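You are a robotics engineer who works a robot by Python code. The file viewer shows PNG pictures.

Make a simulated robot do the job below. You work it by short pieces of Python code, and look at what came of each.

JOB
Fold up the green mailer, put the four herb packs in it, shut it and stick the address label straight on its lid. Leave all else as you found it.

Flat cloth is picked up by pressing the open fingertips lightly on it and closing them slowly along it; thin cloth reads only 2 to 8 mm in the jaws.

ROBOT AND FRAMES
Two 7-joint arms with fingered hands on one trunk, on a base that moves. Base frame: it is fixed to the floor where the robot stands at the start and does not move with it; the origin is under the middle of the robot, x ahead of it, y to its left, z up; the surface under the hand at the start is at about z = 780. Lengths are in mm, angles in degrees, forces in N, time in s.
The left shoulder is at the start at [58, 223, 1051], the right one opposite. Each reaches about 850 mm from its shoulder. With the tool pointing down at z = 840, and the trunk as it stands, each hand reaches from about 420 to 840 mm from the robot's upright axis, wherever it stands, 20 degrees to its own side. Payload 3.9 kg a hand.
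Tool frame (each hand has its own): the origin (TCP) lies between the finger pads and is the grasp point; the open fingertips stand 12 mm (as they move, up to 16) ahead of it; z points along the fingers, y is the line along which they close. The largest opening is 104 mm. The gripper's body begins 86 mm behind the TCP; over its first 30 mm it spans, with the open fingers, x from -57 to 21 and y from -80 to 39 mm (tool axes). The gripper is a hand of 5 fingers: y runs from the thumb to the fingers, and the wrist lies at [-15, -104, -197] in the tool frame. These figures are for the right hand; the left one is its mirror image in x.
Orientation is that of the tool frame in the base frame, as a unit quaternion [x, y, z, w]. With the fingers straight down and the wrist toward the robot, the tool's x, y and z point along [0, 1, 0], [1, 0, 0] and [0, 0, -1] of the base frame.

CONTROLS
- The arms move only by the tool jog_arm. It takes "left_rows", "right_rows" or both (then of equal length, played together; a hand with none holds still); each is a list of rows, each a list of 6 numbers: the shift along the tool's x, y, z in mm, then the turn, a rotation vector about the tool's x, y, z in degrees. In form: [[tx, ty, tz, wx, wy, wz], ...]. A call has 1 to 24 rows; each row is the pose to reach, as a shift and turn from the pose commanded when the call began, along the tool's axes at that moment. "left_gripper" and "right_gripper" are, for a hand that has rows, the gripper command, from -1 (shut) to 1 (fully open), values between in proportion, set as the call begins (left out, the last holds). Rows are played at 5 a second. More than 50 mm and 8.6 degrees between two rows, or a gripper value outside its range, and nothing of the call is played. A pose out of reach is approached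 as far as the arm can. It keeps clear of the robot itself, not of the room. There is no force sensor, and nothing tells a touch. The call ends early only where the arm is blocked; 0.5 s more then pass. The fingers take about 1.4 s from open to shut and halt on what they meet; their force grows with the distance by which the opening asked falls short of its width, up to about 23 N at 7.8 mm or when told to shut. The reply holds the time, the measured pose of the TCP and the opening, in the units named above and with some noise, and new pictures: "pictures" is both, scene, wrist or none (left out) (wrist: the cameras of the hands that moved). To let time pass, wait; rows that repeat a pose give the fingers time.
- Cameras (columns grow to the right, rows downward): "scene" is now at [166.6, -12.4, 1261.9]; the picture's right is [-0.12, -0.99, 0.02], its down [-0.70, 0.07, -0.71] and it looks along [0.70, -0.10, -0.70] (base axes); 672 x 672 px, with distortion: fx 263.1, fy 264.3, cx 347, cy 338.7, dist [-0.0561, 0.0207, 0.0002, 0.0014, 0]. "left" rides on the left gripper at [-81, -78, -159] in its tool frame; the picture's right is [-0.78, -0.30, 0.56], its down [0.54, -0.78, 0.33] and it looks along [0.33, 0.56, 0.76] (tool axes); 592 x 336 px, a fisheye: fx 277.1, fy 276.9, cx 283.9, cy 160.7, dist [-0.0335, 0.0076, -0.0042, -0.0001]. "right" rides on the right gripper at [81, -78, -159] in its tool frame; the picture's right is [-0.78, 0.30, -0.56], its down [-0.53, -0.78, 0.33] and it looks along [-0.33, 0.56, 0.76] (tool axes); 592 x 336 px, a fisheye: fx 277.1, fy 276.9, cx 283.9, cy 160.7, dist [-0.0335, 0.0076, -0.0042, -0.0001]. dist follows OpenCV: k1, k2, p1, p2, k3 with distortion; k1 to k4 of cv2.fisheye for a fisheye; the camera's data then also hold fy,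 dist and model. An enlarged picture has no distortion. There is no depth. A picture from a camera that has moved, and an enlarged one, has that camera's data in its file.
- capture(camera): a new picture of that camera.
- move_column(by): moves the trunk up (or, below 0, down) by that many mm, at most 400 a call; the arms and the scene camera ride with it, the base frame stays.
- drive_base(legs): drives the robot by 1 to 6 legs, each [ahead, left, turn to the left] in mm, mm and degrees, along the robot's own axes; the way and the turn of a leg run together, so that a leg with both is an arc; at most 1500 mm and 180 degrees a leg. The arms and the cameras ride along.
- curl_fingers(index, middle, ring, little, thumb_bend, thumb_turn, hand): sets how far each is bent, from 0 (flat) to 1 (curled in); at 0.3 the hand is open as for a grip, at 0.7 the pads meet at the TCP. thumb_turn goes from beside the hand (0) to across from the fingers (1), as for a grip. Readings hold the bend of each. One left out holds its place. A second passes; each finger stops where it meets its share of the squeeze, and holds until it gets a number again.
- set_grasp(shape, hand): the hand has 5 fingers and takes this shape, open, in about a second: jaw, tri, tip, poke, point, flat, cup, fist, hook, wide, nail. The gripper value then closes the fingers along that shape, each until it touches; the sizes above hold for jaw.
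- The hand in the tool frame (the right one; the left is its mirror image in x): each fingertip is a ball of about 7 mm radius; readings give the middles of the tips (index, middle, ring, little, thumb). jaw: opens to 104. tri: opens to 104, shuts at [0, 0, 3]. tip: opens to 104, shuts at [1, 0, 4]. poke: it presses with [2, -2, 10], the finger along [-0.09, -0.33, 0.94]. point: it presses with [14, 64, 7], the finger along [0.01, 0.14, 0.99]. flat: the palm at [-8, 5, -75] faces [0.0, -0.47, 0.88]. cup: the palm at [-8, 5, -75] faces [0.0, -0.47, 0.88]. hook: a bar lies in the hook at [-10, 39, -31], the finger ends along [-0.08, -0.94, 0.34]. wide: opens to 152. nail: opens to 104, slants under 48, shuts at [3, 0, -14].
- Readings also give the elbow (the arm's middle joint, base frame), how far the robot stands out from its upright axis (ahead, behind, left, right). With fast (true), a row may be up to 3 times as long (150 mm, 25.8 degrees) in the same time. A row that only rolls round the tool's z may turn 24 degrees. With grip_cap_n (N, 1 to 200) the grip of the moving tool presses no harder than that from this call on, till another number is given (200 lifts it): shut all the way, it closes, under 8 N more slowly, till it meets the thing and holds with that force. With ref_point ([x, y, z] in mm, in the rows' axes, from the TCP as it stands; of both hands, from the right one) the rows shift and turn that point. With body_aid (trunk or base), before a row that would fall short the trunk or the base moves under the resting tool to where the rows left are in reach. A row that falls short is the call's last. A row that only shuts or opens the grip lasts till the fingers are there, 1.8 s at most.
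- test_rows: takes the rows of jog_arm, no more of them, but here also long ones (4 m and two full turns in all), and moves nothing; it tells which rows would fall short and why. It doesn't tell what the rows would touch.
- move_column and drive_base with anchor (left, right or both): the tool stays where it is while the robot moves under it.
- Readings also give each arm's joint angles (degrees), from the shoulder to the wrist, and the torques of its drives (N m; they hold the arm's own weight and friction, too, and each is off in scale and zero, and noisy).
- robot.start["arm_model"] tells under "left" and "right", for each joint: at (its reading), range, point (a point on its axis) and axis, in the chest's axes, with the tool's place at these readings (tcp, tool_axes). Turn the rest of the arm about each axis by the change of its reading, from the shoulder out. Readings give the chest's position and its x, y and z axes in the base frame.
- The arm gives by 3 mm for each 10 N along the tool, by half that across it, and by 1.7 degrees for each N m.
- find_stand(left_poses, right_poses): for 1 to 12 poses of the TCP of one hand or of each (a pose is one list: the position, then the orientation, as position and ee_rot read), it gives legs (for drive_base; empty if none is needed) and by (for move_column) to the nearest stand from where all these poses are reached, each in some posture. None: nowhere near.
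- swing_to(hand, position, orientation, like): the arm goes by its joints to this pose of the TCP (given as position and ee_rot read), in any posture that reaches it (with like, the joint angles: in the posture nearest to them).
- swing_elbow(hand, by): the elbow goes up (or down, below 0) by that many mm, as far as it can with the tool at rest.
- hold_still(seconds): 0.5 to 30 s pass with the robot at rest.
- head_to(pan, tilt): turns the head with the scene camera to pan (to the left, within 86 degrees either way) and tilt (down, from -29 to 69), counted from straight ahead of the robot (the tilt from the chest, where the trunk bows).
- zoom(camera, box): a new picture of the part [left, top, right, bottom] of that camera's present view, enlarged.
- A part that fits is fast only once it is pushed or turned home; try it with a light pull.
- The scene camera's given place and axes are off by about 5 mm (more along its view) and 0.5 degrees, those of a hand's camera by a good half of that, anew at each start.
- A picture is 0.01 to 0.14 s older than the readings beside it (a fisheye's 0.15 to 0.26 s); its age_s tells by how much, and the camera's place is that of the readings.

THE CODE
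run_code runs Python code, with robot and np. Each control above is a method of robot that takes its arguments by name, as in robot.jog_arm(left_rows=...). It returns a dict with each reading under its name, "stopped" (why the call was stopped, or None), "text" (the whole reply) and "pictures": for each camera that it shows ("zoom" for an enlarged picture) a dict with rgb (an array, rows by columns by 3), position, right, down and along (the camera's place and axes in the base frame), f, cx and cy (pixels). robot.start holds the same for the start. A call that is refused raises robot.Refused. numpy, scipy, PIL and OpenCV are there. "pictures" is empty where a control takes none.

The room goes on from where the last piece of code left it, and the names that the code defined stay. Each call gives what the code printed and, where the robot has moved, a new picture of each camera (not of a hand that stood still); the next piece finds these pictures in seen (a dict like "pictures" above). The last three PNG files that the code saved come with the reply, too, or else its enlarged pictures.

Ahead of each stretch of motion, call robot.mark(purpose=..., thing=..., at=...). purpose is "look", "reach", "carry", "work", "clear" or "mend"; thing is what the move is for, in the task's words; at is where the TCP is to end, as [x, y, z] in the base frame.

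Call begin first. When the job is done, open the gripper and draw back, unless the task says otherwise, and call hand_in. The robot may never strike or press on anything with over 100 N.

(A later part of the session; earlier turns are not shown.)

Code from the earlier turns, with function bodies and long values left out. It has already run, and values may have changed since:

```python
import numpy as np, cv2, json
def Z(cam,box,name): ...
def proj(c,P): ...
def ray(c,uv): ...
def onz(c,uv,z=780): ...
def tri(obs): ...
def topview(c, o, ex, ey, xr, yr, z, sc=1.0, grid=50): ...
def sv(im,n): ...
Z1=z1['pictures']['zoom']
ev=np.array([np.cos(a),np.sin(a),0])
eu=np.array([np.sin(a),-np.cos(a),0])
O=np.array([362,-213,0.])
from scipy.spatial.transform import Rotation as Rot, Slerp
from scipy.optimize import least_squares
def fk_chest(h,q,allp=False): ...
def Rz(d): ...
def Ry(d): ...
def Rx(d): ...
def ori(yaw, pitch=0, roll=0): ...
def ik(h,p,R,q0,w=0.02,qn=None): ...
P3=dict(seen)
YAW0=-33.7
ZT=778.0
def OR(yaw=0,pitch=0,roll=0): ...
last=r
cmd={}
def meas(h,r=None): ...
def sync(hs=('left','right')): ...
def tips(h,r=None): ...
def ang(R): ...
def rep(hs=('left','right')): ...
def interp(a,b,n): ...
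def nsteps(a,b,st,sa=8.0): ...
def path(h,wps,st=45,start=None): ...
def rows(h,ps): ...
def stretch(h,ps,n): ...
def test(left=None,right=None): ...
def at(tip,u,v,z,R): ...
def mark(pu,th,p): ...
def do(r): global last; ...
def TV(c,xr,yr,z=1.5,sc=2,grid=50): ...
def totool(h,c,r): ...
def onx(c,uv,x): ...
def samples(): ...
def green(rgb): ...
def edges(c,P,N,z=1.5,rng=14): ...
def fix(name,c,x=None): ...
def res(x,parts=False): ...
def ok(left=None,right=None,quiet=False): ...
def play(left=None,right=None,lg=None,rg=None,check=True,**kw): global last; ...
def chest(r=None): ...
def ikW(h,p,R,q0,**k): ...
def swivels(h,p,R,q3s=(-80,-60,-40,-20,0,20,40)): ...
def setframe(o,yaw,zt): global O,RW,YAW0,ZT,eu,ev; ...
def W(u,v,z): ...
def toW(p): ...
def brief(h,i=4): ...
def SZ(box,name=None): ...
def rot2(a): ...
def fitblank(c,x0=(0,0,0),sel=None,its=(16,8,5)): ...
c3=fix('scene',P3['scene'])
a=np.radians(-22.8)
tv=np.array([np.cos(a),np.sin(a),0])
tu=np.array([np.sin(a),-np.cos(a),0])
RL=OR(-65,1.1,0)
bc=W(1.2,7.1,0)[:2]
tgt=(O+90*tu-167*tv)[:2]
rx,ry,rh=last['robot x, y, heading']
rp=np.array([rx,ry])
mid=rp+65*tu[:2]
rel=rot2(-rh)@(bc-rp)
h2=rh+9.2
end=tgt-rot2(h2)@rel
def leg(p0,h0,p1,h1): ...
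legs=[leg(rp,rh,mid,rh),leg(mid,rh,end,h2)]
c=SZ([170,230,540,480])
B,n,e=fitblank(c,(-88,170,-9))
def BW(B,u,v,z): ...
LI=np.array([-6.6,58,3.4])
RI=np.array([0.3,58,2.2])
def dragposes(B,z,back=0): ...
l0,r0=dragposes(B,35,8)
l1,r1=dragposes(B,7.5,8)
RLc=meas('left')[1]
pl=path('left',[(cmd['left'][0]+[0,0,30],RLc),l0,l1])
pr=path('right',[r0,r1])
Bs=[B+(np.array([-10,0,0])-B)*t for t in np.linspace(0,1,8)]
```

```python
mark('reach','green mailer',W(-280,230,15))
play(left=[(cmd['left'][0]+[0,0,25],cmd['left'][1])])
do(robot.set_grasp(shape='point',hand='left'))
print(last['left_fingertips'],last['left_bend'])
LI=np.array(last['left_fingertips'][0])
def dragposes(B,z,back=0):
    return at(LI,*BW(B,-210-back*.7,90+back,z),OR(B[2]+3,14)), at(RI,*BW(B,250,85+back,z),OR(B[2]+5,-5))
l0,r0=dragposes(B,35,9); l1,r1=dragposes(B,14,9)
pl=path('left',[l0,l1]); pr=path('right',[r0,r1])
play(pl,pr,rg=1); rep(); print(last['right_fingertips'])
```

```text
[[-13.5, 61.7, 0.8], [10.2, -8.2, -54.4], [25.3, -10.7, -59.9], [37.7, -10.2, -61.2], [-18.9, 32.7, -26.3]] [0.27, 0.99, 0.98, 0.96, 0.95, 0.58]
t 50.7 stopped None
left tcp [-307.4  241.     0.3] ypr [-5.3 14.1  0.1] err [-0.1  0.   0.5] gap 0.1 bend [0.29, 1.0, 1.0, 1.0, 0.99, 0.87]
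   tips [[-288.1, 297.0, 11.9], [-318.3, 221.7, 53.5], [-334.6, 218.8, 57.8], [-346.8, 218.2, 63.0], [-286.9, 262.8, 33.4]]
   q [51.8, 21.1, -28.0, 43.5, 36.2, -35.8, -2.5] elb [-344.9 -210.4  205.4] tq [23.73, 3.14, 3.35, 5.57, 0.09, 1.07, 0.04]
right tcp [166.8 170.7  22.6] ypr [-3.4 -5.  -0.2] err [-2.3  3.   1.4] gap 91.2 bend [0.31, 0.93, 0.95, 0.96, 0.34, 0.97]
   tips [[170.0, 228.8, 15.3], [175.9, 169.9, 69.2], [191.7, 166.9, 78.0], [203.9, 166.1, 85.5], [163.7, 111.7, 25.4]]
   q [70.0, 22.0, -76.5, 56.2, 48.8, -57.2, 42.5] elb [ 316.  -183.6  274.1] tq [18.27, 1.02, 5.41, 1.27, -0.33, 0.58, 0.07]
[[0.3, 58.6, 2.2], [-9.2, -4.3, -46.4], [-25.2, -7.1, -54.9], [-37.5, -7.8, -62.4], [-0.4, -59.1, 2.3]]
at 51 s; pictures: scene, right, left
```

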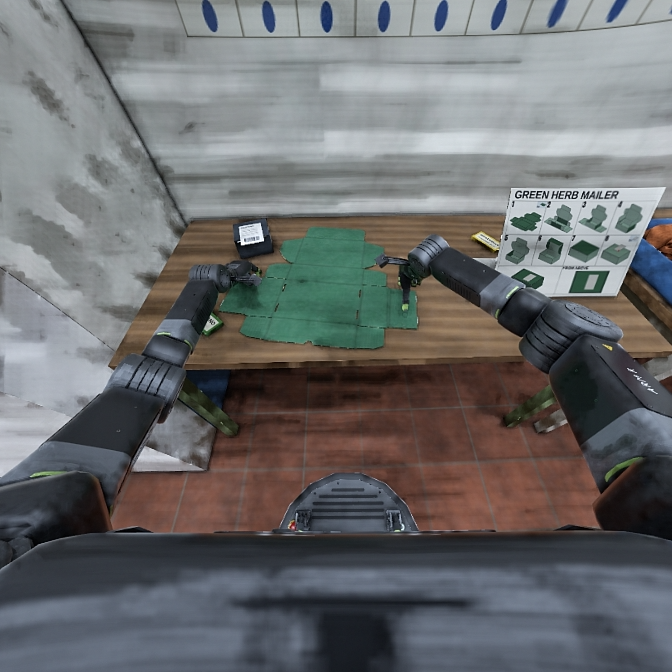

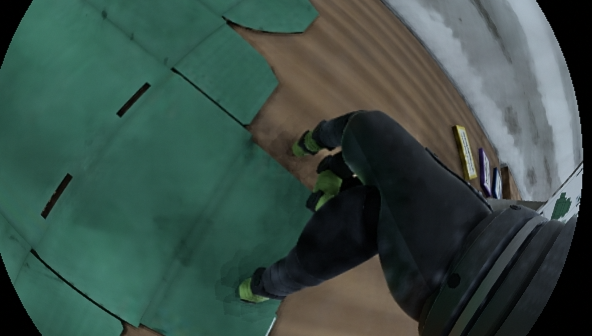

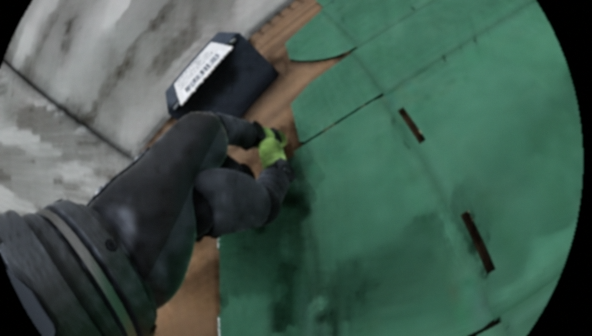

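```python
LI=np.array(last['left_fingertips'][0]); RI=np.array(last['right_fingertips'][0])
l1,r1=dragposes(B,7.2,9)
Bm=B+np.array([48,-12,1]); Be=np.array([-10,-5,0])
wl=[l1+(4,),dragposes(B,7.2,0)[0]+(6,)]; wr=[r1+(4,),dragposes(B,7.2,2)[1]+(6,)]
pl=path('left',wl); pr=path('right',wr)
n=max(len(pl),len(pr)); pl=stretch('left',pl,n); pr=stretch('right',pr,n)
for b in [B+(Bm-B)*t for t in (.25,.6,1)]+[Bm+(Be-Bm)*t for t in (.12,.26,.4,.54,.68,.8,.9,.97,1)]:
    pl.append(dragposes(b,7.2,0)[0]); pr.append(dragposes(b,7.2,2)[1])
mark('carry','green mailer',pl[-1][0])
play(pl,pr); rep()
c=SZ([190,240,500,450])
print(fitblank(c,Be))
sv(TV(c,(-500,500),(-220,420),3,1.0),'z1.png')
```

```text
t 56.0 stopped None
left tcp [-231.8   26.4   -4.4] ypr [ 2.9 13.9  0. ] err [-0.9 -0.4 -0.1] gap 0.1 bend [0.29, 1.0, 1.0, 1.0, 0.99, 0.87]
   tips [[-221.2, 88.1, 10.3], [-240.0, 6.0, 48.9], [-255.6, 0.7, 53.1], [-267.6, -1.6, 58.4], [-214.8, 51.1, 28.7]]
   q [12.0, 25.6, -21.6, 107.6, 0.5, -62.4, 35.3] elb [-375.3 -387.7   98.7] tq [12.62, 3.91, 3.81, 5.61, -0.25, 0.92, -0.02]
right tcp [245.2  26.6  17.8] ypr [ 5.  -4.2  0.1] err [-0.2  2.5  3.3] gap 92.2 bend [0.35, 0.93, 0.95, 0.96, 0.34, 0.97]
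   tips [[240.3, 77.8, 9.3], [254.5, 26.5, 64.4], [270.6, 25.8, 73.0], [282.9, 26.7, 80.5], [250.8, -32.3, 19.8]]
   q [61.3, 52.4, -77.8, 97.6, 45.5, -55.4, 47.9] elb [ 459.5 -292.5  282. ] tq [9.29, 4.71, 3.78, 0.49, 0.08, -0.49, -0.04]
(array([-26.5, -16.5,  -3.9]), 3, np.float64(8.179394661578243e-14))
at 56 s; pictures: scene, right, left, z1.png
```

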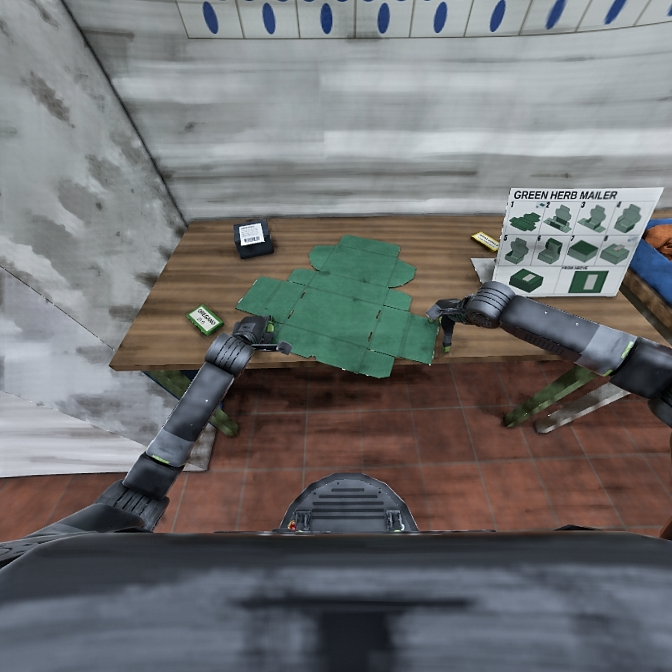

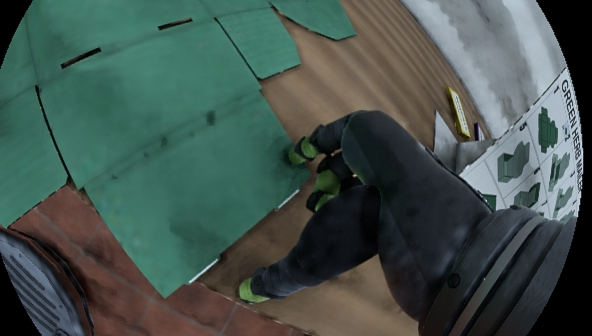

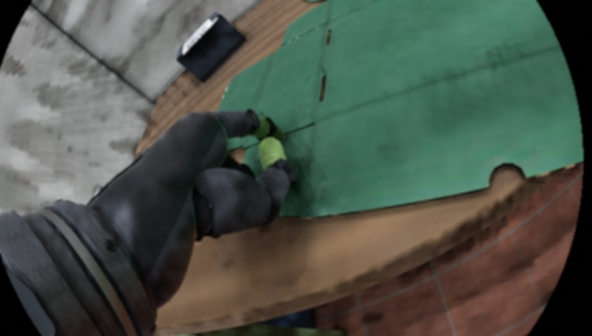

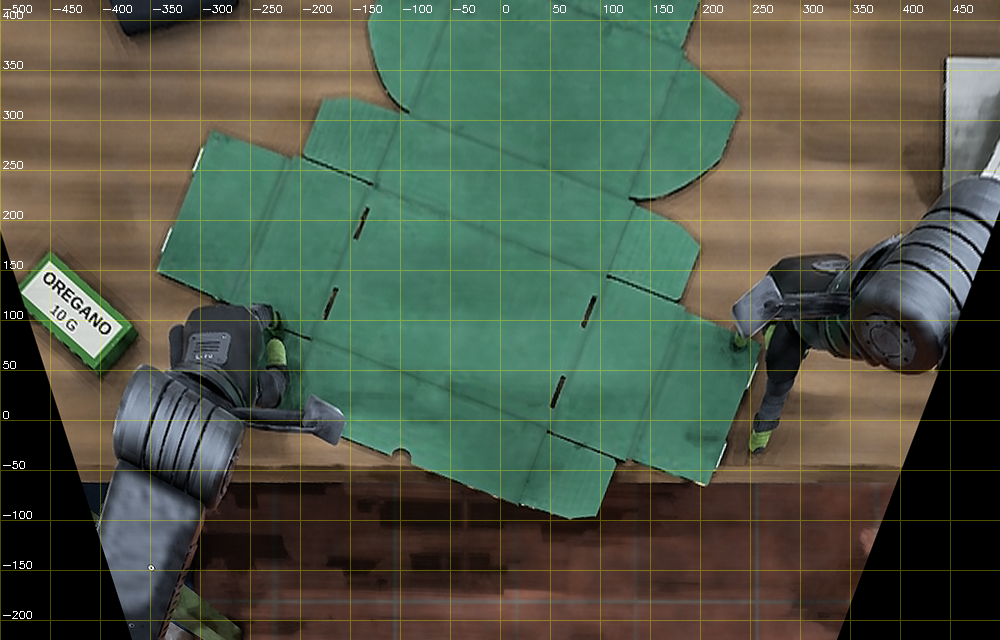

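```python
B,n,e=fitblank(c,(-42,111,-20));print(B,n,e)
def jac(h,q,tip):
    J=[];p,R=fk_chest(h,q);p=p+R@tip;CR=chest()[1]
    for i in range(7):
        d=np.array(q,float);d[i]+=0.01;p2,R2=fk_chest(h,d);J.append((p2+R2@tip-p)/np.radians(0.01)/1000)
    J=np.array(J)@CR.T;return np.stack([J@eu,J@ev,J[:,2]],1)
wt=1/np.array([.8,.6,.5,.5,.08,.08,.04])
def force(h,q,tip,dt):
    J=jac(h,q,np.array(tip,float));return -np.linalg.lstsq(J*wt[:,None],np.array(dt)*wt,rcond=None)[0]
q=[44,27,-42.4,82.3,65.4,-68.9,-35.2];free=np.array([19.2,1.9,5.65,4.75,.33,.76,-.04])
print(force('left',q,[2,58,10],np.array([15.68,2.94,3.82,4.15,.25,.27,-.03])-free),force('left',q,[2,58,10],np.array([16.67,2.25,3.86,3.75,.25,.03,-.01])-free))
print(force('right',[48.9,35.8,-92.5,127.8,2.9,-87,86.7],[1,-20,-10],np.array([10.33,.71,5.98,2.32,-1.34,.22,.11])-[8.6,1.4,4.5,3.1,-.8,.14,.06]))
zt=Z('right',[255,110,345,200],'z1.png')
```

```text
[-40.7 111.7 -21.2] 98 0.3776667094935604
[-0.9  0.7  3.9] [-0.3  1.4  3.7]
[ 0.7 -3.1 -0.2]
at 58 s; pictures: z1.png
```

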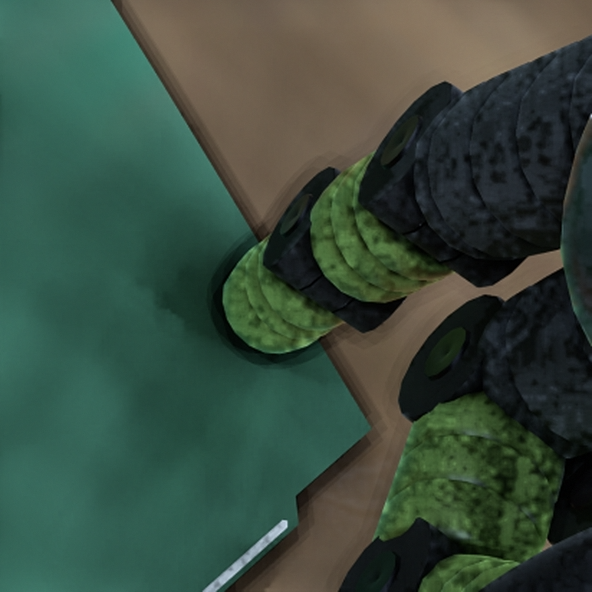

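```python
mark('mend','green mailer',W(-220,30,14))
play(left=path('left',[(cmd['left'][0]+[0,0,32],cmd['left'][1])]))
do(robot.set_grasp(shape='jaw',hand='left'))
LI=np.array([-6.6,58,3.4])
def lh(B,z,back=0): return at(LI,*BW(B,-216,88+back,z),OR(B[2]*0.6,-4))
play(left=path('left',[lh(B,30,8),lh(B,12,8)+(10,),lh(B,5.5,8)+(4,),lh(B,5.5,-4)+(4,)])); rep()
print(last['left_fingertips'])
zl=Z('left',[210,90,330,210],'z1.png')
```

```text
t 64.4 stopped None
left tcp [-230.1  217.1   15.1] ypr [-12.8  -3.4  -0.1] err [0.7 3.6 2.2] gap 98.6 bend [0.3, 0.29, 0.3, 0.3, 0.34, 0.97]
   tips [[-211.4, 273.0, 8.5], [-227.1, 279.1, 9.9], [-243.7, 281.4, 11.2], [-258.7, 283.2, 30.5], [-243.7, 158.7, 17.9]]
   q [60.9, 12.0, -27.3, 35.5, 33.2, -56.3, -7.2] elb [-289.5 -171.2  238.4] tq [21.63, 1.8, 2.05, 3.61, 0.02, 0.04, -0.1]
right tcp [245.9  26.4  19. ] ypr [ 5.  -4.1  0. ] err [0.5 2.4 4.5] gap 90.6 bend [0.36, 0.93, 0.95, 0.96, 0.34, 0.97]
   tips [[240.4, 76.1, 11.7], [255.1, 26.3, 65.6], [271.3, 25.5, 74.3], [283.5, 26.4, 81.8], [251.5, -32.4, 20.9]]
   q [61.2, 52.5, -77.8, 97.7, 45.4, -55.3, 48.0] elb [ 457.6 -286.9  283.5] tq [9.21, 3.45, 3.92, -0.51, 0.0, -0.23, -0.05]
[[-5.9, 58.9, 3.1], [10.8, 61.3, 1.6], [27.5, 59.8, 0.3], [42.5, 57.1, -18.9], [0.3, -60.0, 0.7]]
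at 65 s; pictures: scene, left, z1.png
```

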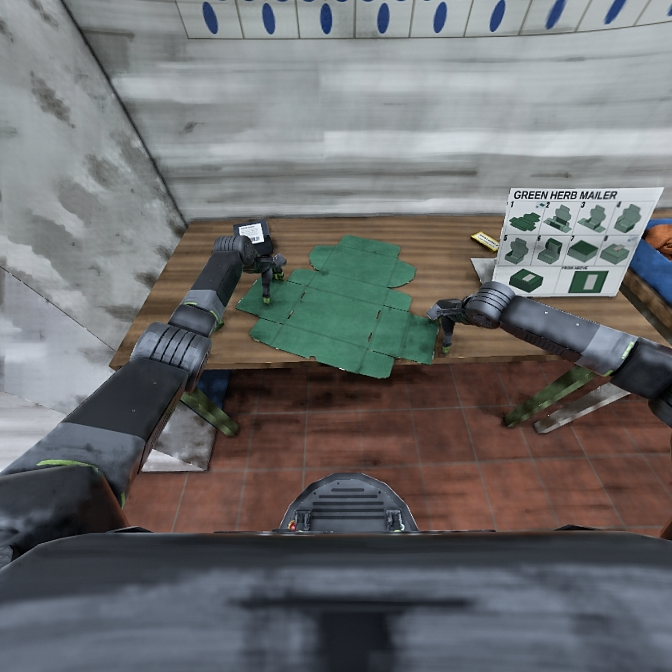

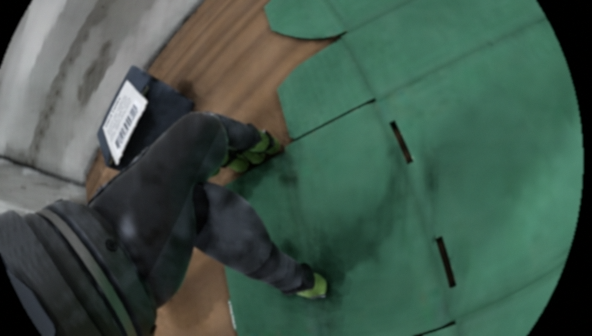

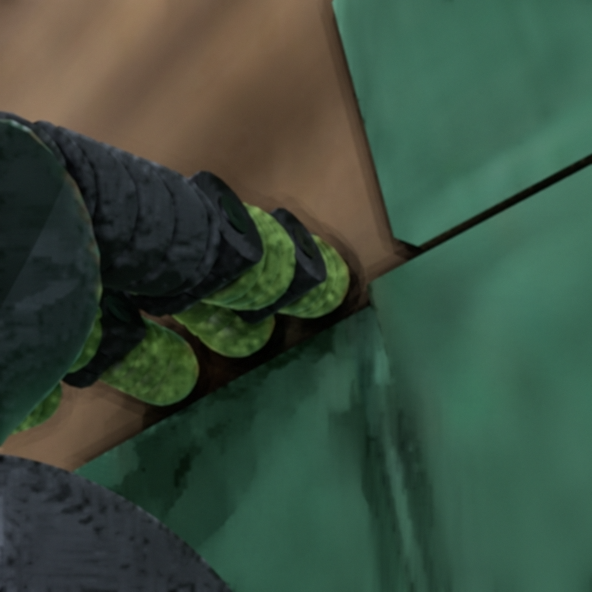

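```python
piv=np.array([240.4,76.5]); pb=rot2(-B[2])@(piv-B[:2]);print(pb)
def Bof(a,pv): return np.r_[pv-rot2(a)@pb,a]
def lh(B,z,back=0): return at(LI,*BW(B,-216,88+back,z),OR(-12.7+(B[2]+21.2),-4))
pl=[lh(Bof(a,piv),5.5,-7) for a in (-20.8,-20,-18.5,-16.5,-14.5,-12.5,-10.5,-9)]
play(left=pl); rep()
c=SZ([190,220,500,450])
B1=fitblank(c,Bof(-9,piv));print(B1,Bof(-9,piv))
sv(TV(c,(-500,500),(-220,420),3,1.0),'z1.png')
```

```text
[274.8  69.1]
t 69.1 stopped None
left tcp [-249.2  112.4   16.5] ypr [-0.7 -3.3  0.1] err [0.4 4.9 3.6] gap 98.6 bend [0.3, 0.29, 0.3, 0.3, 0.34, 0.97]
   tips [[-242.6, 170.9, 10.0], [-259.8, 171.1, 9.4], [-276.0, 172.4, 12.8], [-291.0, 171.0, 32.1], [-250.3, 52.5, 19.3]]
   q [38.6, 24.2, -25.9, 80.7, 23.2, -73.5, 20.8] elb [-362.8 -265.6  159.3] tq [15.91, 3.75, 2.89, 3.37, 0.18, -0.2, -0.03]
right tcp [245.6  26.3  19.3] ypr [ 5.  -4.1  0. ] err [0.2 2.3 4.8] gap 90.5 bend [0.37, 0.93, 0.95, 0.96, 0.34, 0.97]
   tips [[239.4, 74.8, 11.1], [254.9, 26.2, 65.9], [271.0, 25.4, 74.6], [283.3, 26.3, 82.1], [251.2, -32.5, 21.2]]
   q [61.3, 52.5, -77.8, 97.8, 45.5, -55.5, 48.0] elb [ 457.6 -286.9  283.5] tq [9.38, 4.11, 3.91, 0.45, 0.01, -0.34, 0.03]
(array([-41. ,  52.2,  -9.4]), 105, np.float64(0.3832100718972559)) [-41.8  51.3  -9. ]
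at 70 s; pictures: scene, left, z1.png
```

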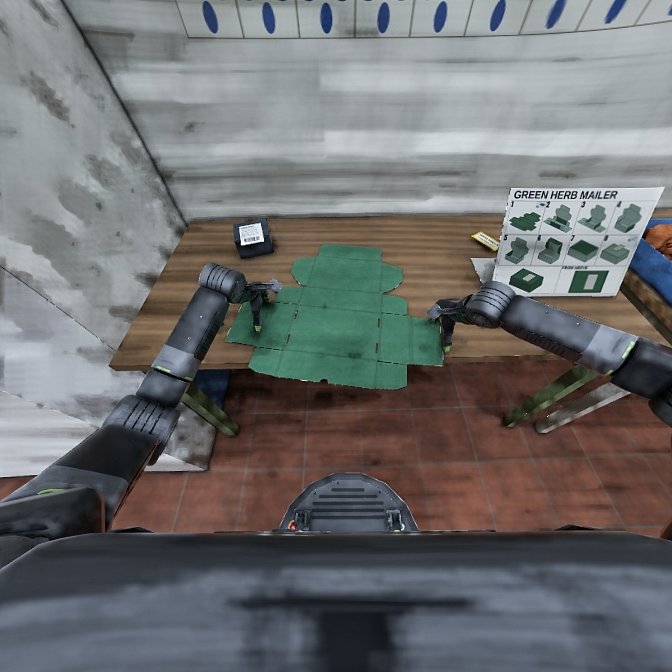

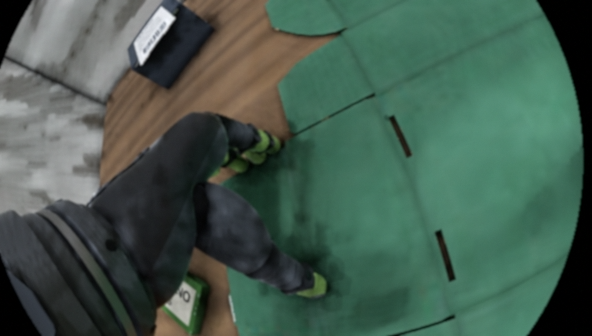

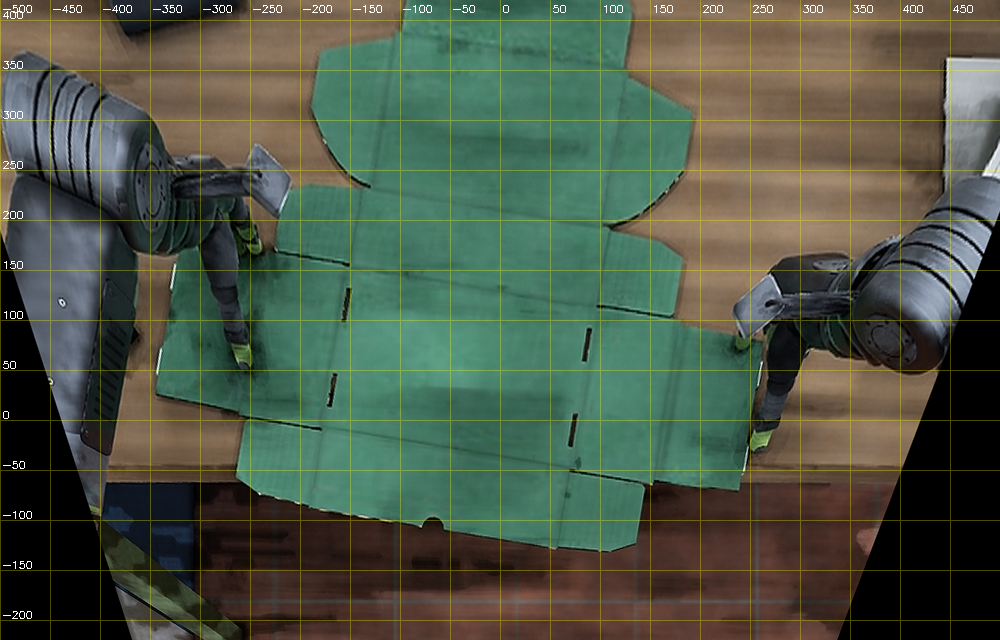

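```python
pl=[];pr=[];r0=cmd['right']
for t in (.15,.32,.5,.68,.84,.95,1,1):
    d=np.array([6,-16])*t
    pl.append(lh(Bof(-9+9*t,piv+d),5.5,-7)); pr.append((r0[0]+d[0]*eu+d[1]*ev,r0[1]))
play(pl,pr); rep()
c=SZ([190,220,500,450])
B,n,e=fitblank(c,Bof(0,piv+[6,-16]));print(B,n,e)
sv(TV(c,(-500,500),(-220,420),3,1.0),'z1.png')
```

```text
t 74.1 stopped None
left tcp [-241.5   16.5   16.2] ypr [ 8.6 -3.4  0.2] err [0.9 2.  3.3] gap 98.6 bend [0.3, 0.3, 0.3, 0.3, 0.34, 0.97]
   tips [[-244.4, 75.4, 9.6], [-261.3, 73.4, 8.5], [-277.6, 71.4, 12.5], [-292.1, 67.7, 31.8], [-232.8, -42.8, 19.0]]
   q [24.0, 27.6, -23.6, 104.8, 14.7, -85.1, 36.7] elb [-384.6 -330.1  124.2] tq [11.5, 5.79, 3.36, 3.87, 0.03, -0.04, -0.08]
right tcp [251.1   9.1  18. ] ypr [ 4.9 -4.3 -0. ] err [-0.3  1.1  3.5] gap 90.6 bend [0.37, 0.93, 0.95, 0.96, 0.34, 0.97]
   tips [[247.4, 57.2, 8.8], [260.3, 9.1, 64.6], [276.4, 8.3, 73.3], [288.7, 9.2, 80.8], [256.5, -49.7, 20.1]]
   q [60.2, 55.2, -77.6, 101.3, 44.8, -55.6, 49.1] elb [ 465.4 -303.8  283.2] tq [9.4, 4.83, 4.01, 0.32, -0.01, -0.38, -0.05]
[-27.3  -9.2   0.1] 102 0.41910744355548024
at 75 s; pictures: scene, right, left, z1.png
```

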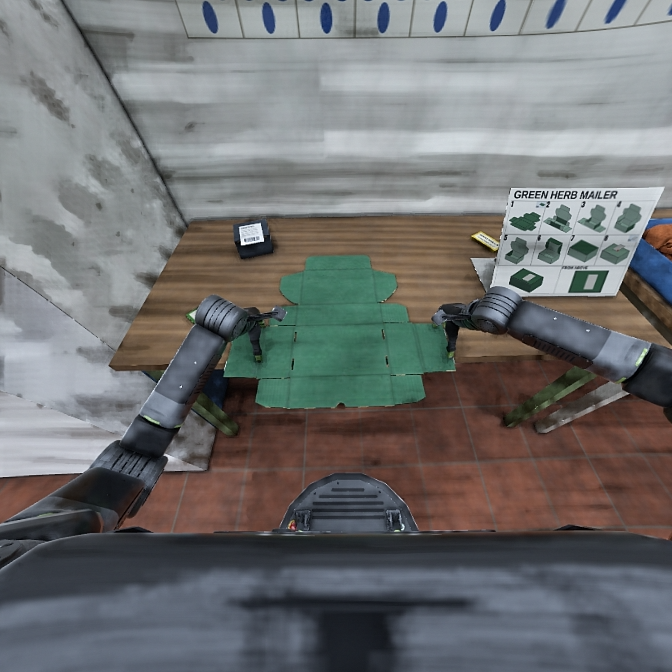

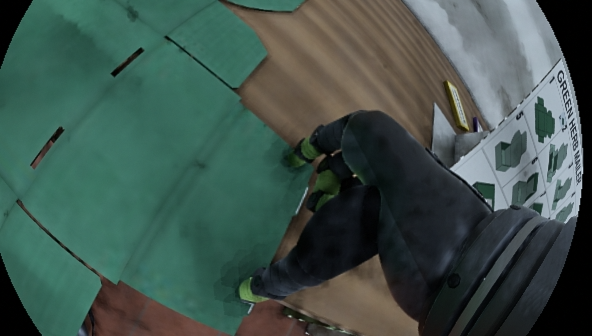

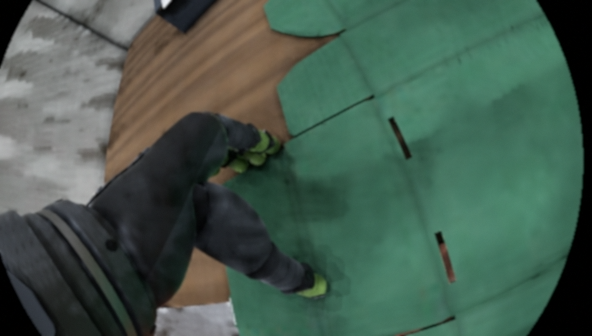

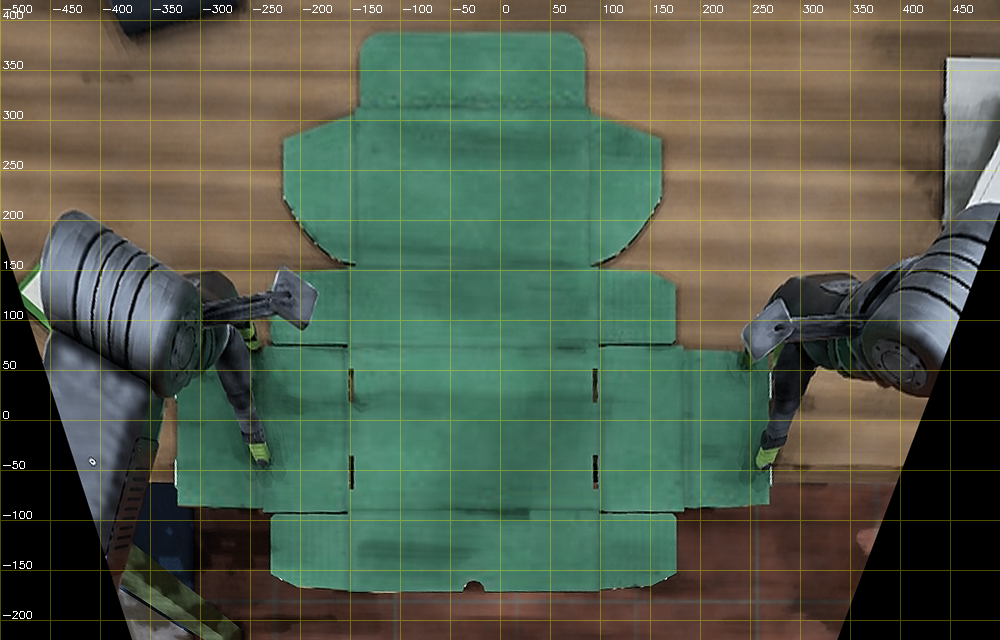

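```python
setframe(W(B[0],B[1],0),YAW0+B[2],ZT)
TH=np.array([0.8,-25.2,-14.4]); RL=OR(-60,1.1,0); RR=OR(12,30,0)
up=lambda h,d:(cmd[h][0]+[0,0,d],cmd[h][1])
pl=path('left',[up('left',22),(W(-105,35,35),RL),(W(-105,35,16),RL,12),(W(-105,35,9.5),RL,4)])
pr=path('right',[up('right',25),at(TH,110,-175,50,RR),at(TH,75,-188,15,RR),at(TH,75,-182,-11,RR)+(15,),at(TH,75,-155,-11,RR)+(14,)])
mark('reach','front wall of the mailer',pr[-1][0])
play(pl,pr,rg=-0.33); rep()
```

```text
t 78.8 stopped None
left tcp [-103.4   37.2   13.2] ypr [-59.9   1.6   0.2] err [1.6 2.2 3.7] gap 97.6 bend [0.3, 0.3, 0.3, 0.3, 0.34, 0.97]
   tips [[-49.4, 61.7, 11.7], [-57.4, 76.2, 12.1], [-65.5, 91.0, 14.7], [-75.8, 102.3, 33.9], [-155.4, 7.4, 10.8]]
   q [36.1, 27.7, -34.0, 88.8, 58.7, -69.1, -29.7] elb [-350.3 -266.9  152.9] tq [13.28, 3.65, 3.23, 3.33, 0.07, 0.29, -0.06]
right tcp [  70.5 -127.    -9.6] ypr [11.9 29.8  0. ] err [ 0.8 -0.6  1.3] gap 35.6 bend [0.68, 0.93, 0.95, 0.96, 0.48, 1.0]
   tips [[65.6, -112.7, 15.6], [85.0, -151.3, 28.5], [102.1, -154.5, 34.5], [113.4, -155.7, 39.2], [74.2, -155.7, -8.7]]
   q [29.5, 38.3, -88.8, 122.8, -39.2, -72.6, 87.4] elb [ 421.8 -345.3  151.2] tq [6.88, 1.89, 3.9, 4.4, -0.85, 0.14, 0.0]
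at 79 s; pictures: scene, right, left
```

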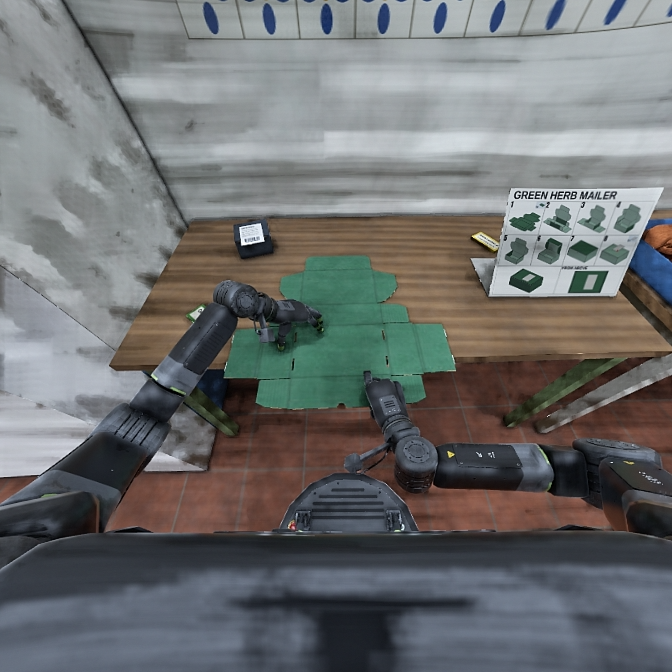

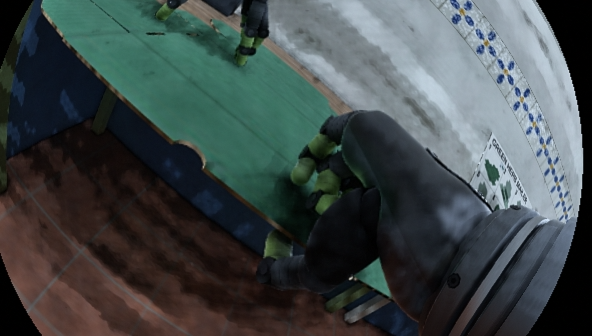

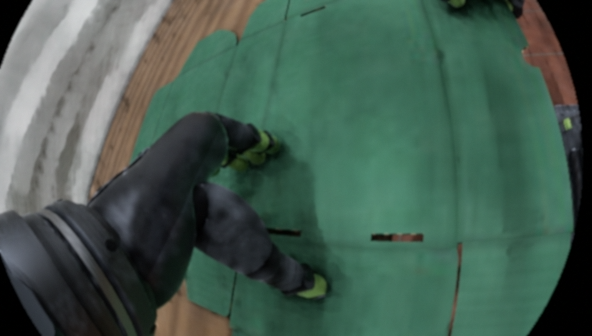

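```python
def fw(th,r=72,off=10,u=75,pt=None):
    t=np.radians(th); pt=30-15*min(th,90)/90 if pt is None else pt
    return at(TH,u,-81.5-r*np.cos(t)-off*np.sin(t),2+r*np.sin(t)-off*np.cos(t),OR(12,pt))
mark('work','front wall of the mailer',fw(112)[0])
play(right=[fw(t,r=73-4*t/112) for t in (4,12,22,34,46,58,70,82,93,102,109,112)]); rep(['right'])
a1=SZ([240,300,440,440],'z1.png'); l1=fix('left',robot.capture(camera='left')['pictures']['left'])
play(right=[fw(t,r=69) for t in (104,92,80,72)]); 
a2=SZ([240,300,440,440],'z2.png')
```

```text
t 82.2 stopped None
right tcp [ 71.6 -37.9  61.7] ypr [12.  14.9 -0.1] err [ 1.7 -0.6 -0.6] gap 34.8 bend [0.68, 0.93, 0.95, 0.96, 0.49, 1.0]
   tips [[65.5, -17.7, 82.2], [83.9, -51.7, 105.5], [100.5, -53.2, 113.0], [111.5, -53.1, 118.4], [76.9, -65.8, 70.6]]
   q [48.3, 34.7, -75.2, 121.6, 5.5, -76.3, 68.6] elb [ 406.8 -260.6  197.7] tq [13.07, -0.5, 7.03, 3.06, -1.23, 1.06, 0.16]
at 85 s; pictures: scene, right, left, z1.png, z2.png
```

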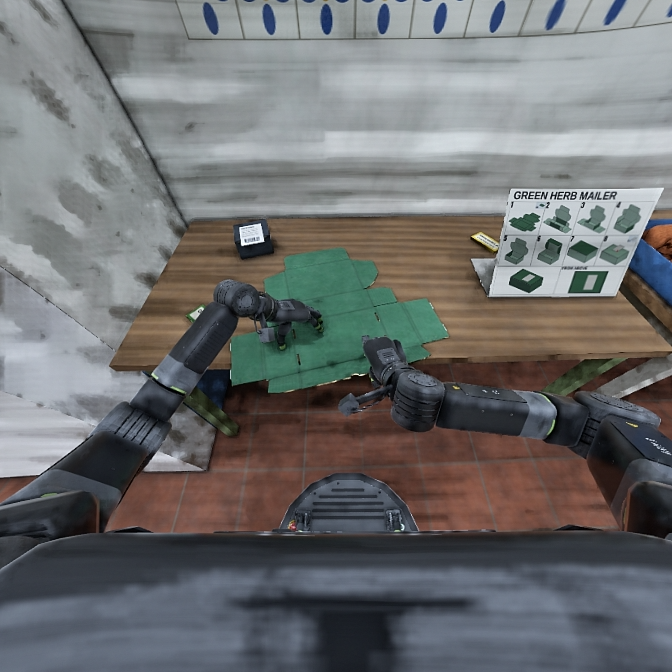

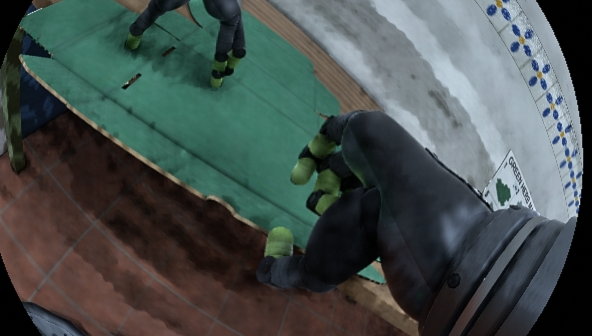

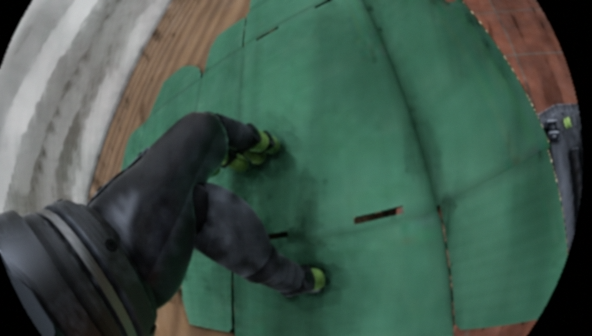

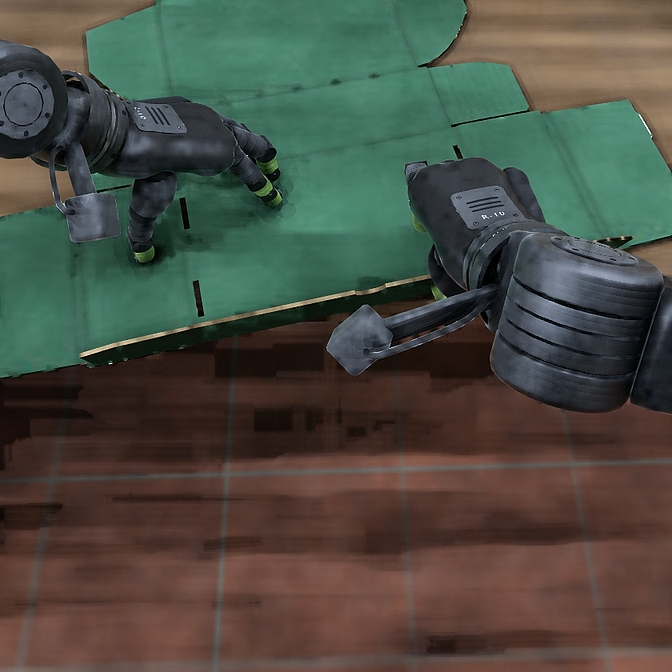

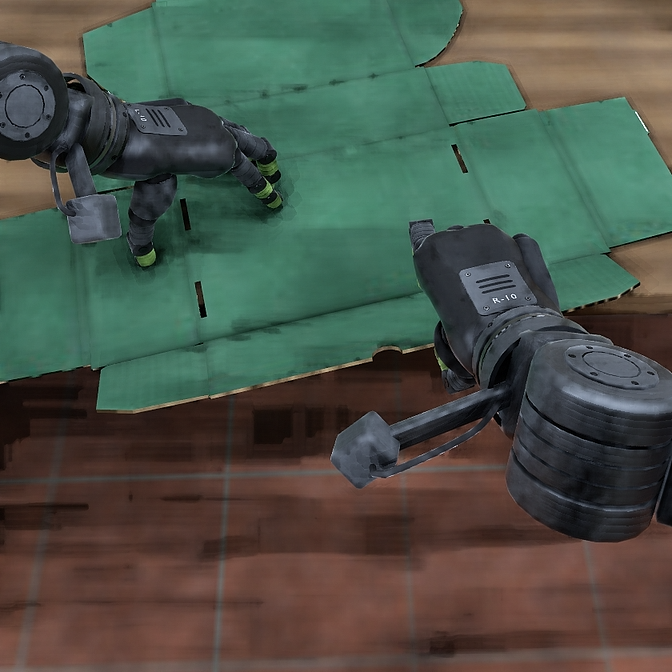

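```python
def Hinge(p,ax,a):
    T=np.eye(4);R=Rot.from_rotvec(np.array(ax,float)*np.radians(a)).as_matrix();p=np.array([p[0],p[1],1.5]);T[:3,:3]=R;T[:3,3]=p-R@p;return T
DEF=dict(f=0,b=0,fl=0,fr=0,bl=0,br=0,sl=0,sr=0,tl=0,tr=0,il=0,ir=0,lid=0,dl=0,dr=0,tk=0,tilt=0)
def frames(B,**k):
    a=dict(DEF);a.update(k)
    T0=np.eye(4);T0[:2,:2]=rot2(B[2]);T0[:2,3]=B[:2]
    if a['tilt']: T0=Hinge((0,a.get('ve',-36)),(1,0,0),a['tilt'])@T0
    F={'base':T0}
    F['f']=T0@Hinge((0,-81.5),(-1,0,0),a['f']);F['b']=T0@Hinge((0,81.5),(1,0,0),a['b'])
    F['lid']=F['b']@Hinge((0,162),(1,0,0),a['lid']);F['tk']=F['lid']@Hinge((0,323),(1,0,0),a['tk'])
    for s_,sg in (('l',-1),('r',1)):
        ax=(0,-sg,0)
        F['f'+s_]=F['f']@Hinge((126*sg,0),ax,a['f'+s_]);F['b'+s_]=F['b']@Hinge((126*sg,0),ax,a['b'+s_])
        F['s'+s_]=T0@Hinge((129*sg,0),ax,a['s'+s_]);F['t'+s_]=F['s'+s_]@Hinge((210*sg,0),ax,a['t'+s_]);F['i'+s_]=F['t'+s_]@Hinge((217*sg,0),ax,a['i'+s_])
        F['d'+s_]=F['lid']@Hinge((116*sg,0),ax,a['d'+s_])
    return F
POLY={'base':[(-129,-81.5),(129,-81.5),(129,81.5),(-129,81.5)],'f':[(-126,-81.5),(126,-81.5),(126,-162.5),(12,-162.5),(0,-151),(-12,-162.5),(-126,-162.5)],
'b':[(-126,81.5),(126,81.5),(126,162),(-126,162)],'lid':[(-116,162),(116,162),(116,323),(-116,323)],'tk':[(-113,323),(113,323),(113,380),(108,392),(96,397),(-96,397),(-108,392),(-113,380),(-113,323)]}
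for s_,sg in (('l',-1),('r',1)):
    m=lambda L:[(x*sg,y) for x,y in L]
    POLY['f'+s_]=m([(126,-85),(199,-85),(203,-89),(203,-144),(178,-157),(126,-161)]);POLY['b'+s_]=m([(126,85),(199,85),(203,89),(203,144),(178,157),(126,161)])
    POLY['s'+s_]=m([(129,-83),(210,-83),(210,83),(129,83)]);POLY['t'+s_]=m([(210,-79),(217,-79),(217,79),(210,79)])
    POLY['i'+s_]=m([(217,-79),(295.5,-76),(295.5,-60),(298.5,-57),(298.5,-29),(295.5,-26),(295.5,26),(298.5,29),(298.5,57),(295.5,60),(295.5,76),(217,79)])
    POLY['d'+s_]=m([(116,165),(135,169),(155,184),(175,210),(188,236),(188,289),(116,316)])
def PT(F,k,u,v,w=1.5): return (F[k]@np.array([u,v,w,1.]))[:3]
def overlay(c,B,name=None,**k):
    F=frames(B,**k);im=c['rgb'].copy()
    for n,pl in POLY.items():
        pts=[]
        for a,b in zip(pl,pl[1:]+pl[:1]):
            for t in np.linspace(0,1,6,endpoint=False): pts.append(W(*PT(F,n,a[0]+(b[0]-a[0])*t,a[1]+(b[1]-a[1])*t,3)))
        uv=proj(c,np.array(pts))
        if np.abs(uv).max()<2e4: cv2.polylines(im,[(uv*8).astype(np.int32)],True,(255,60,60),1,cv2.LINE_AA,3)
    if name: sv(im,name)
    return im
def fitpts(obs,B0,free,fixB=False,**k):
    # obs: (camera, panel, u, v, pixel)
    def f(x):
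        a=dict(k);a.update(zip(free,x[3:]));F=frames(B0 if fixB else x[:3],**a)
        return np.concatenate([proj(c,W(*PT(F,n,u,v,3)))[0]-px for c,n,u,v,px in obs]+[(x[:3]-B0)*1e-3])
    r=least_squares(f,np.r_[B0,[k.get(n,0) for n in free]].astype(float),loss='soft_l1',f_scale=2)
    a=dict(k);a.update(zip(free,np.round(r.x[3:],1).tolist()));print('B',r.x[:3],a,'res',np.abs(r.fun[:-3]).reshape(-1,2).max(1))
    return r.x[:3],a
B1,A1=fitpts([(a1,'base',-122,43,(185,213)),(a1,'base',-122,-43,(198,298)),(a1,'ir',295.5,76,(629,100)),(a1,'br',203,144,(519,66)),(a1,'fl',-203,-144,(82,356))],np.array([5,15,11.]),['f'],f=70)
B2,A2=fitpts([(a2,'base',-122,43,(186,214)),(a2,'base',-122,-43,(200,299)),(a2,'base',122,43,(459,158)),(a2,'ir',295.5,76,(627,97)),(a2,'fl',-203,-144,(97,410)),(a2,'fl',-178,-157,(132,413)),(a2,'f',12,-162.5,(403,350))],np.array([5,15,11.]),['f'],f=45)
overlay(a1,B1,'z1.png',**A1);overlay(a2,B2,'z2.png',**A2);rep()
```

```text
B [ 3.2 38.4 11.7] {'f': 65.7} res [1.1 1.5 1.  7.6 1.3]
B [ 2.6 40.  12.7] {'f': 32.0} res [0.5 0.8 1.2 1.8 1.1 1.5 1.9]
t 84.8 stopped None
left tcp [-104.9   38.4   13.4] ypr [-59.9   1.2   0.3] err [0.1 3.4 3.9] gap 94.1 bend [0.3, 0.3, 0.3, 0.3, 0.38, 0.97]
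   tips [[-50.9, 62.9, 11.5], [-59.5, 76.8, 10.5], [-67.0, 92.2, 14.4], [-77.1, 103.6, 33.7], [-153.6, 9.0, 10.3]]
   q [36.3, 27.6, -34.1, 88.5, 58.5, -69.2, -29.6] elb [-350.3 -264.8  153.8] tq [12.63, 3.45, 2.11, 2.99, 0.16, -0.28, -0.02]
right tcp [ 69.6 -84.4  59.3] ypr [12.  17.7 -0.1] err [-0.3 -0.   0.7] gap 34.8 bend [0.68, 0.93, 0.95, 0.96, 0.49, 1.0]
   tips [[63.6, -65.2, 80.8], [82.3, -100.3, 102.2], [99.1, -102.1, 109.5], [110.1, -102.3, 114.8], [73.6, -112.8, 66.7]]
   q [43.3, 36.4, -78.7, 129.4, -4.5, -80.4, 72.5] elb [ 416.3 -284.2  185.8] tq [9.22, 1.25, 4.64, 3.66, -0.96, 0.28, 0.04]
at 85 s; pictures: z1.png, z2.png
```

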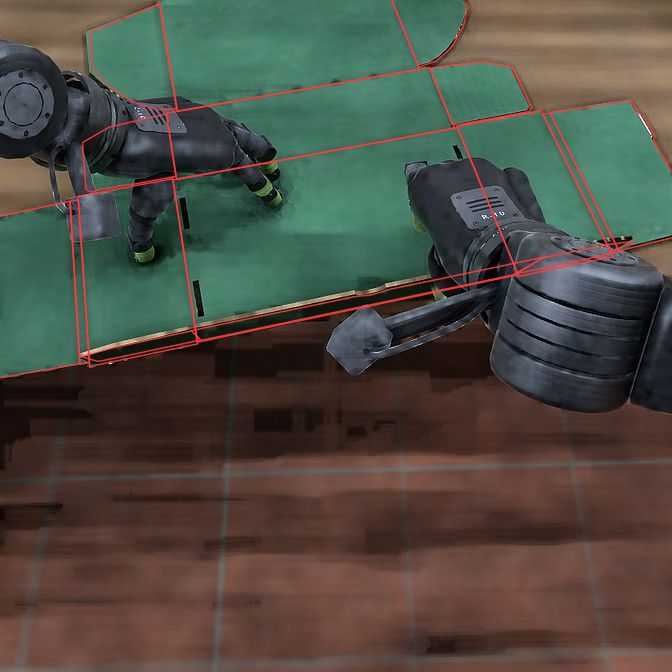

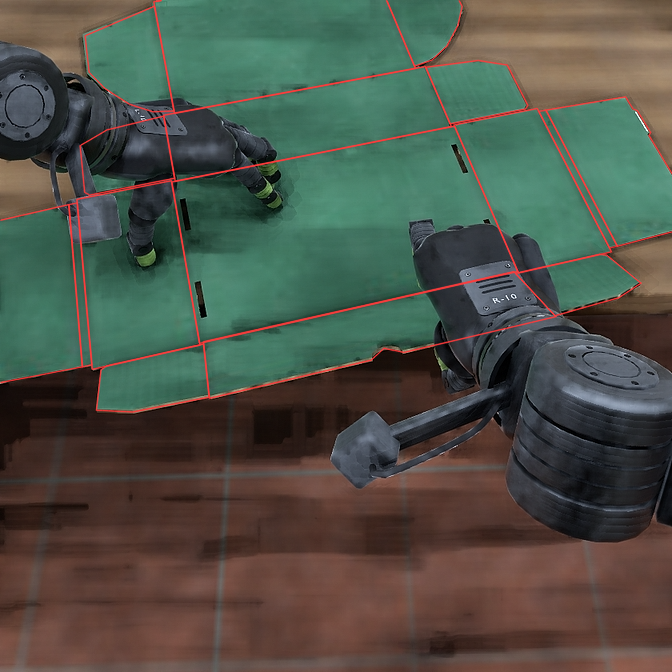

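```python
B=B2.copy()
def atB(tip,u,v,z,yaw=0,pitch=0,roll=0,B_=None):
    b=B if B_ is None else B_
    return at(tip,*BW(b,u,v,z),OR(b[2]+yaw,pitch,roll))
def toB(p,B_=None):
    b=B if B_ is None else B_; p=np.atleast_2d(p); return np.c_[(p[:,:2]-b[:2])@rot2(b[2]),p[:,2]]
def fw(th,r=72,off=10,u=32,pt=None):
    t=np.radians(th); pt=30-15*min(th,90)/90 if pt is None else pt
    return atB(TH,u,-81.5-r*np.cos(t)-off*np.sin(t),2+r*np.sin(t)-off*np.cos(t),3,pt)
mark('work','front wall of the mailer',fw(130)[0])
pr=path('right',[atB(TH,33,-174,40,2,22),atB(TH,32,-162,24,3,25)],st=25)
pl=path('left',[(W(-105,35,4.5),RL)])
play(pl,pr); rep(['left'])
play(right=[fw(t,r=73-3*t/112) for t in (30,40,52,64,76,86,90)]); rep(['right'])
a1=SZ([240,280,440,420],'z1.png')
```

```text
t 87.9 stopped None
left tcp [-104.4   38.2   13.1] ypr [-59.9   1.4   0.4] err [0.6 3.2 8.6] gap 93.2 bend [0.3, 0.3, 0.3, 0.3, 0.38, 0.97]
   tips [[-50.4, 62.7, 11.4], [-58.5, 77.6, 10.7], [-66.5, 92.0, 14.4], [-76.7, 103.3, 33.7], [-151.8, 9.4, 9.4]]
   q [36.4, 27.5, -34.1, 88.3, 58.5, -69.1, -29.9] elb [-350.3 -264.8  153.8] tq [9.03, 3.94, 0.88, 0.83, -0.18, -0.39, -0.09]
t 90.0 stopped None
right tcp [ 48.  -14.2  65. ] ypr [15.8 15.   0.3] err [ 0.9  0.8 -0.2] gap 35.9 bend [0.68, 0.93, 0.95, 0.96, 0.45, 1.0]
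   tips [[40.7, 5.6, 85.5], [61.5, -27.1, 108.7], [78.2, -27.5, 116.1], [89.2, -26.7, 121.5], [54.9, -42.8, 71.2]]
   q [52.8, 31.8, -76.9, 115.9, 9.7, -71.2, 66.7] elb [ 395.1 -242.1  208.4] tq [14.17, -0.14, 7.7, 2.56, -1.37, 0.95, 0.13]
at 90 s; pictures: scene, right, z1.png
```

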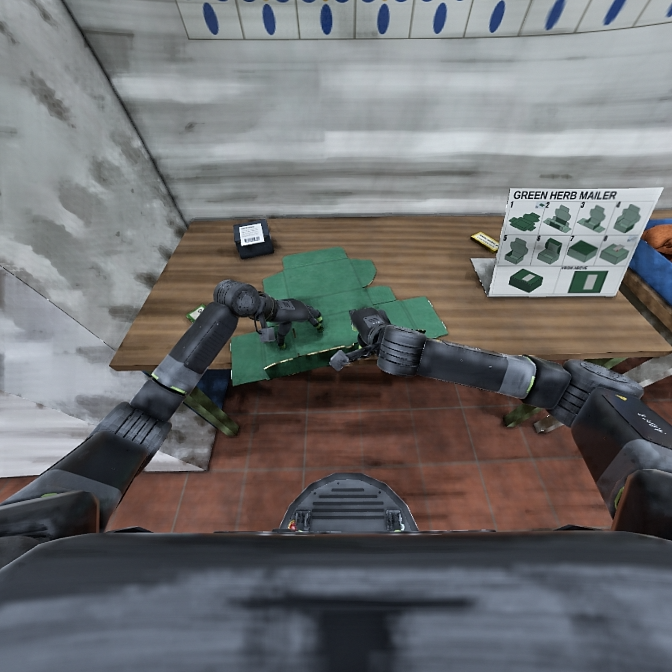

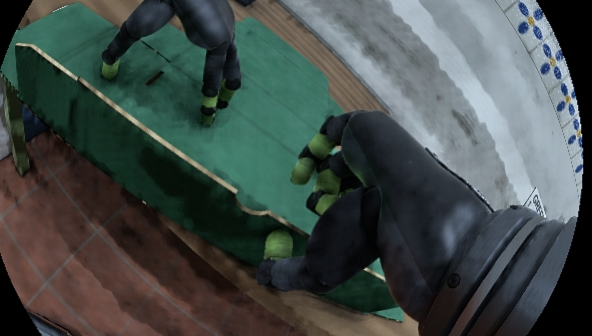

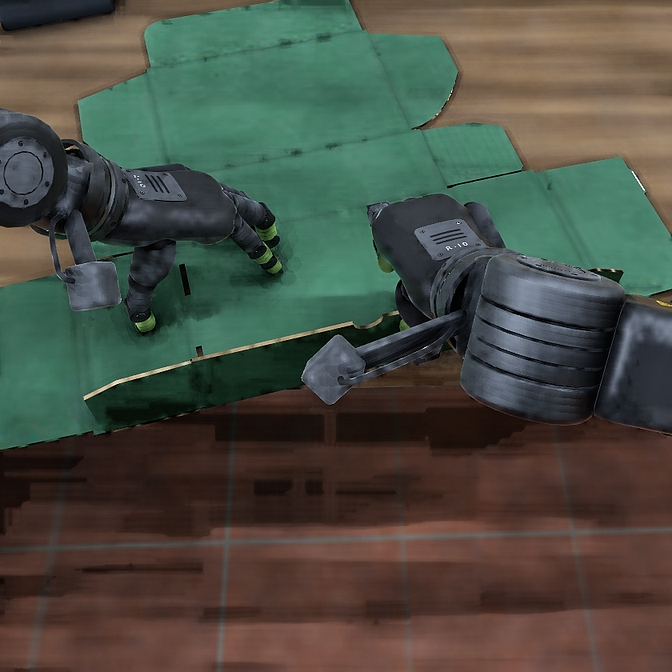

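```python
play(right=[fw(t,r=70,off=9) for t in (100,112,122,129,132,132)]); rep(['right'])
a1=SZ([240,280,440,420],'z1.png')
play(right=[fw(t,r=70,off=9) for t in (124,110,96,84,74)]); rep(['right'])
a2=SZ([240,280,440,420],'z2.png')
```

```text
t 94.0 stopped None
right tcp [35.5 34.8 53.4] ypr [15.8 15.   0.3] err [-0.6  0.8  0.7] gap 34.8 bend [0.68, 0.93, 0.95, 0.96, 0.49, 1.0]
   tips [[28.1, 54.5, 73.9], [48.9, 21.8, 97.1], [65.7, 21.4, 104.5], [76.7, 22.3, 109.9], [41.2, 7.5, 61.8]]
   q [55.4, 27.3, -76.8, 104.5, 12.1, -65.0, 64.4] elb [ 371.4 -222.6  213.7] tq [14.28, 0.38, 7.02, 1.61, -1.14, 0.58, 0.09]
t 96.7 stopped None
right tcp [ 51.4 -31.8  60.4] ypr [15.9 17.7  0.2] err [ 0.4  0.3 -0.3] gap 34.2 bend [0.68, 0.93, 0.95, 0.96, 0.49, 1.0]
   tips [[44.2, -13.1, 81.9], [65.3, -46.8, 103.3], [82.2, -47.4, 110.5], [93.3, -46.8, 115.8], [57.3, -59.4, 67.5]]
   q [50.1, 33.6, -78.6, 119.6, 3.1, -71.5, 69.7] elb [ 401.2 -255.3  202.1] tq [11.39, 1.6, 6.22, 2.55, -0.78, 0.52, 0.0]
at 97 s; pictures: scene, right, z1.png, z2.png
```

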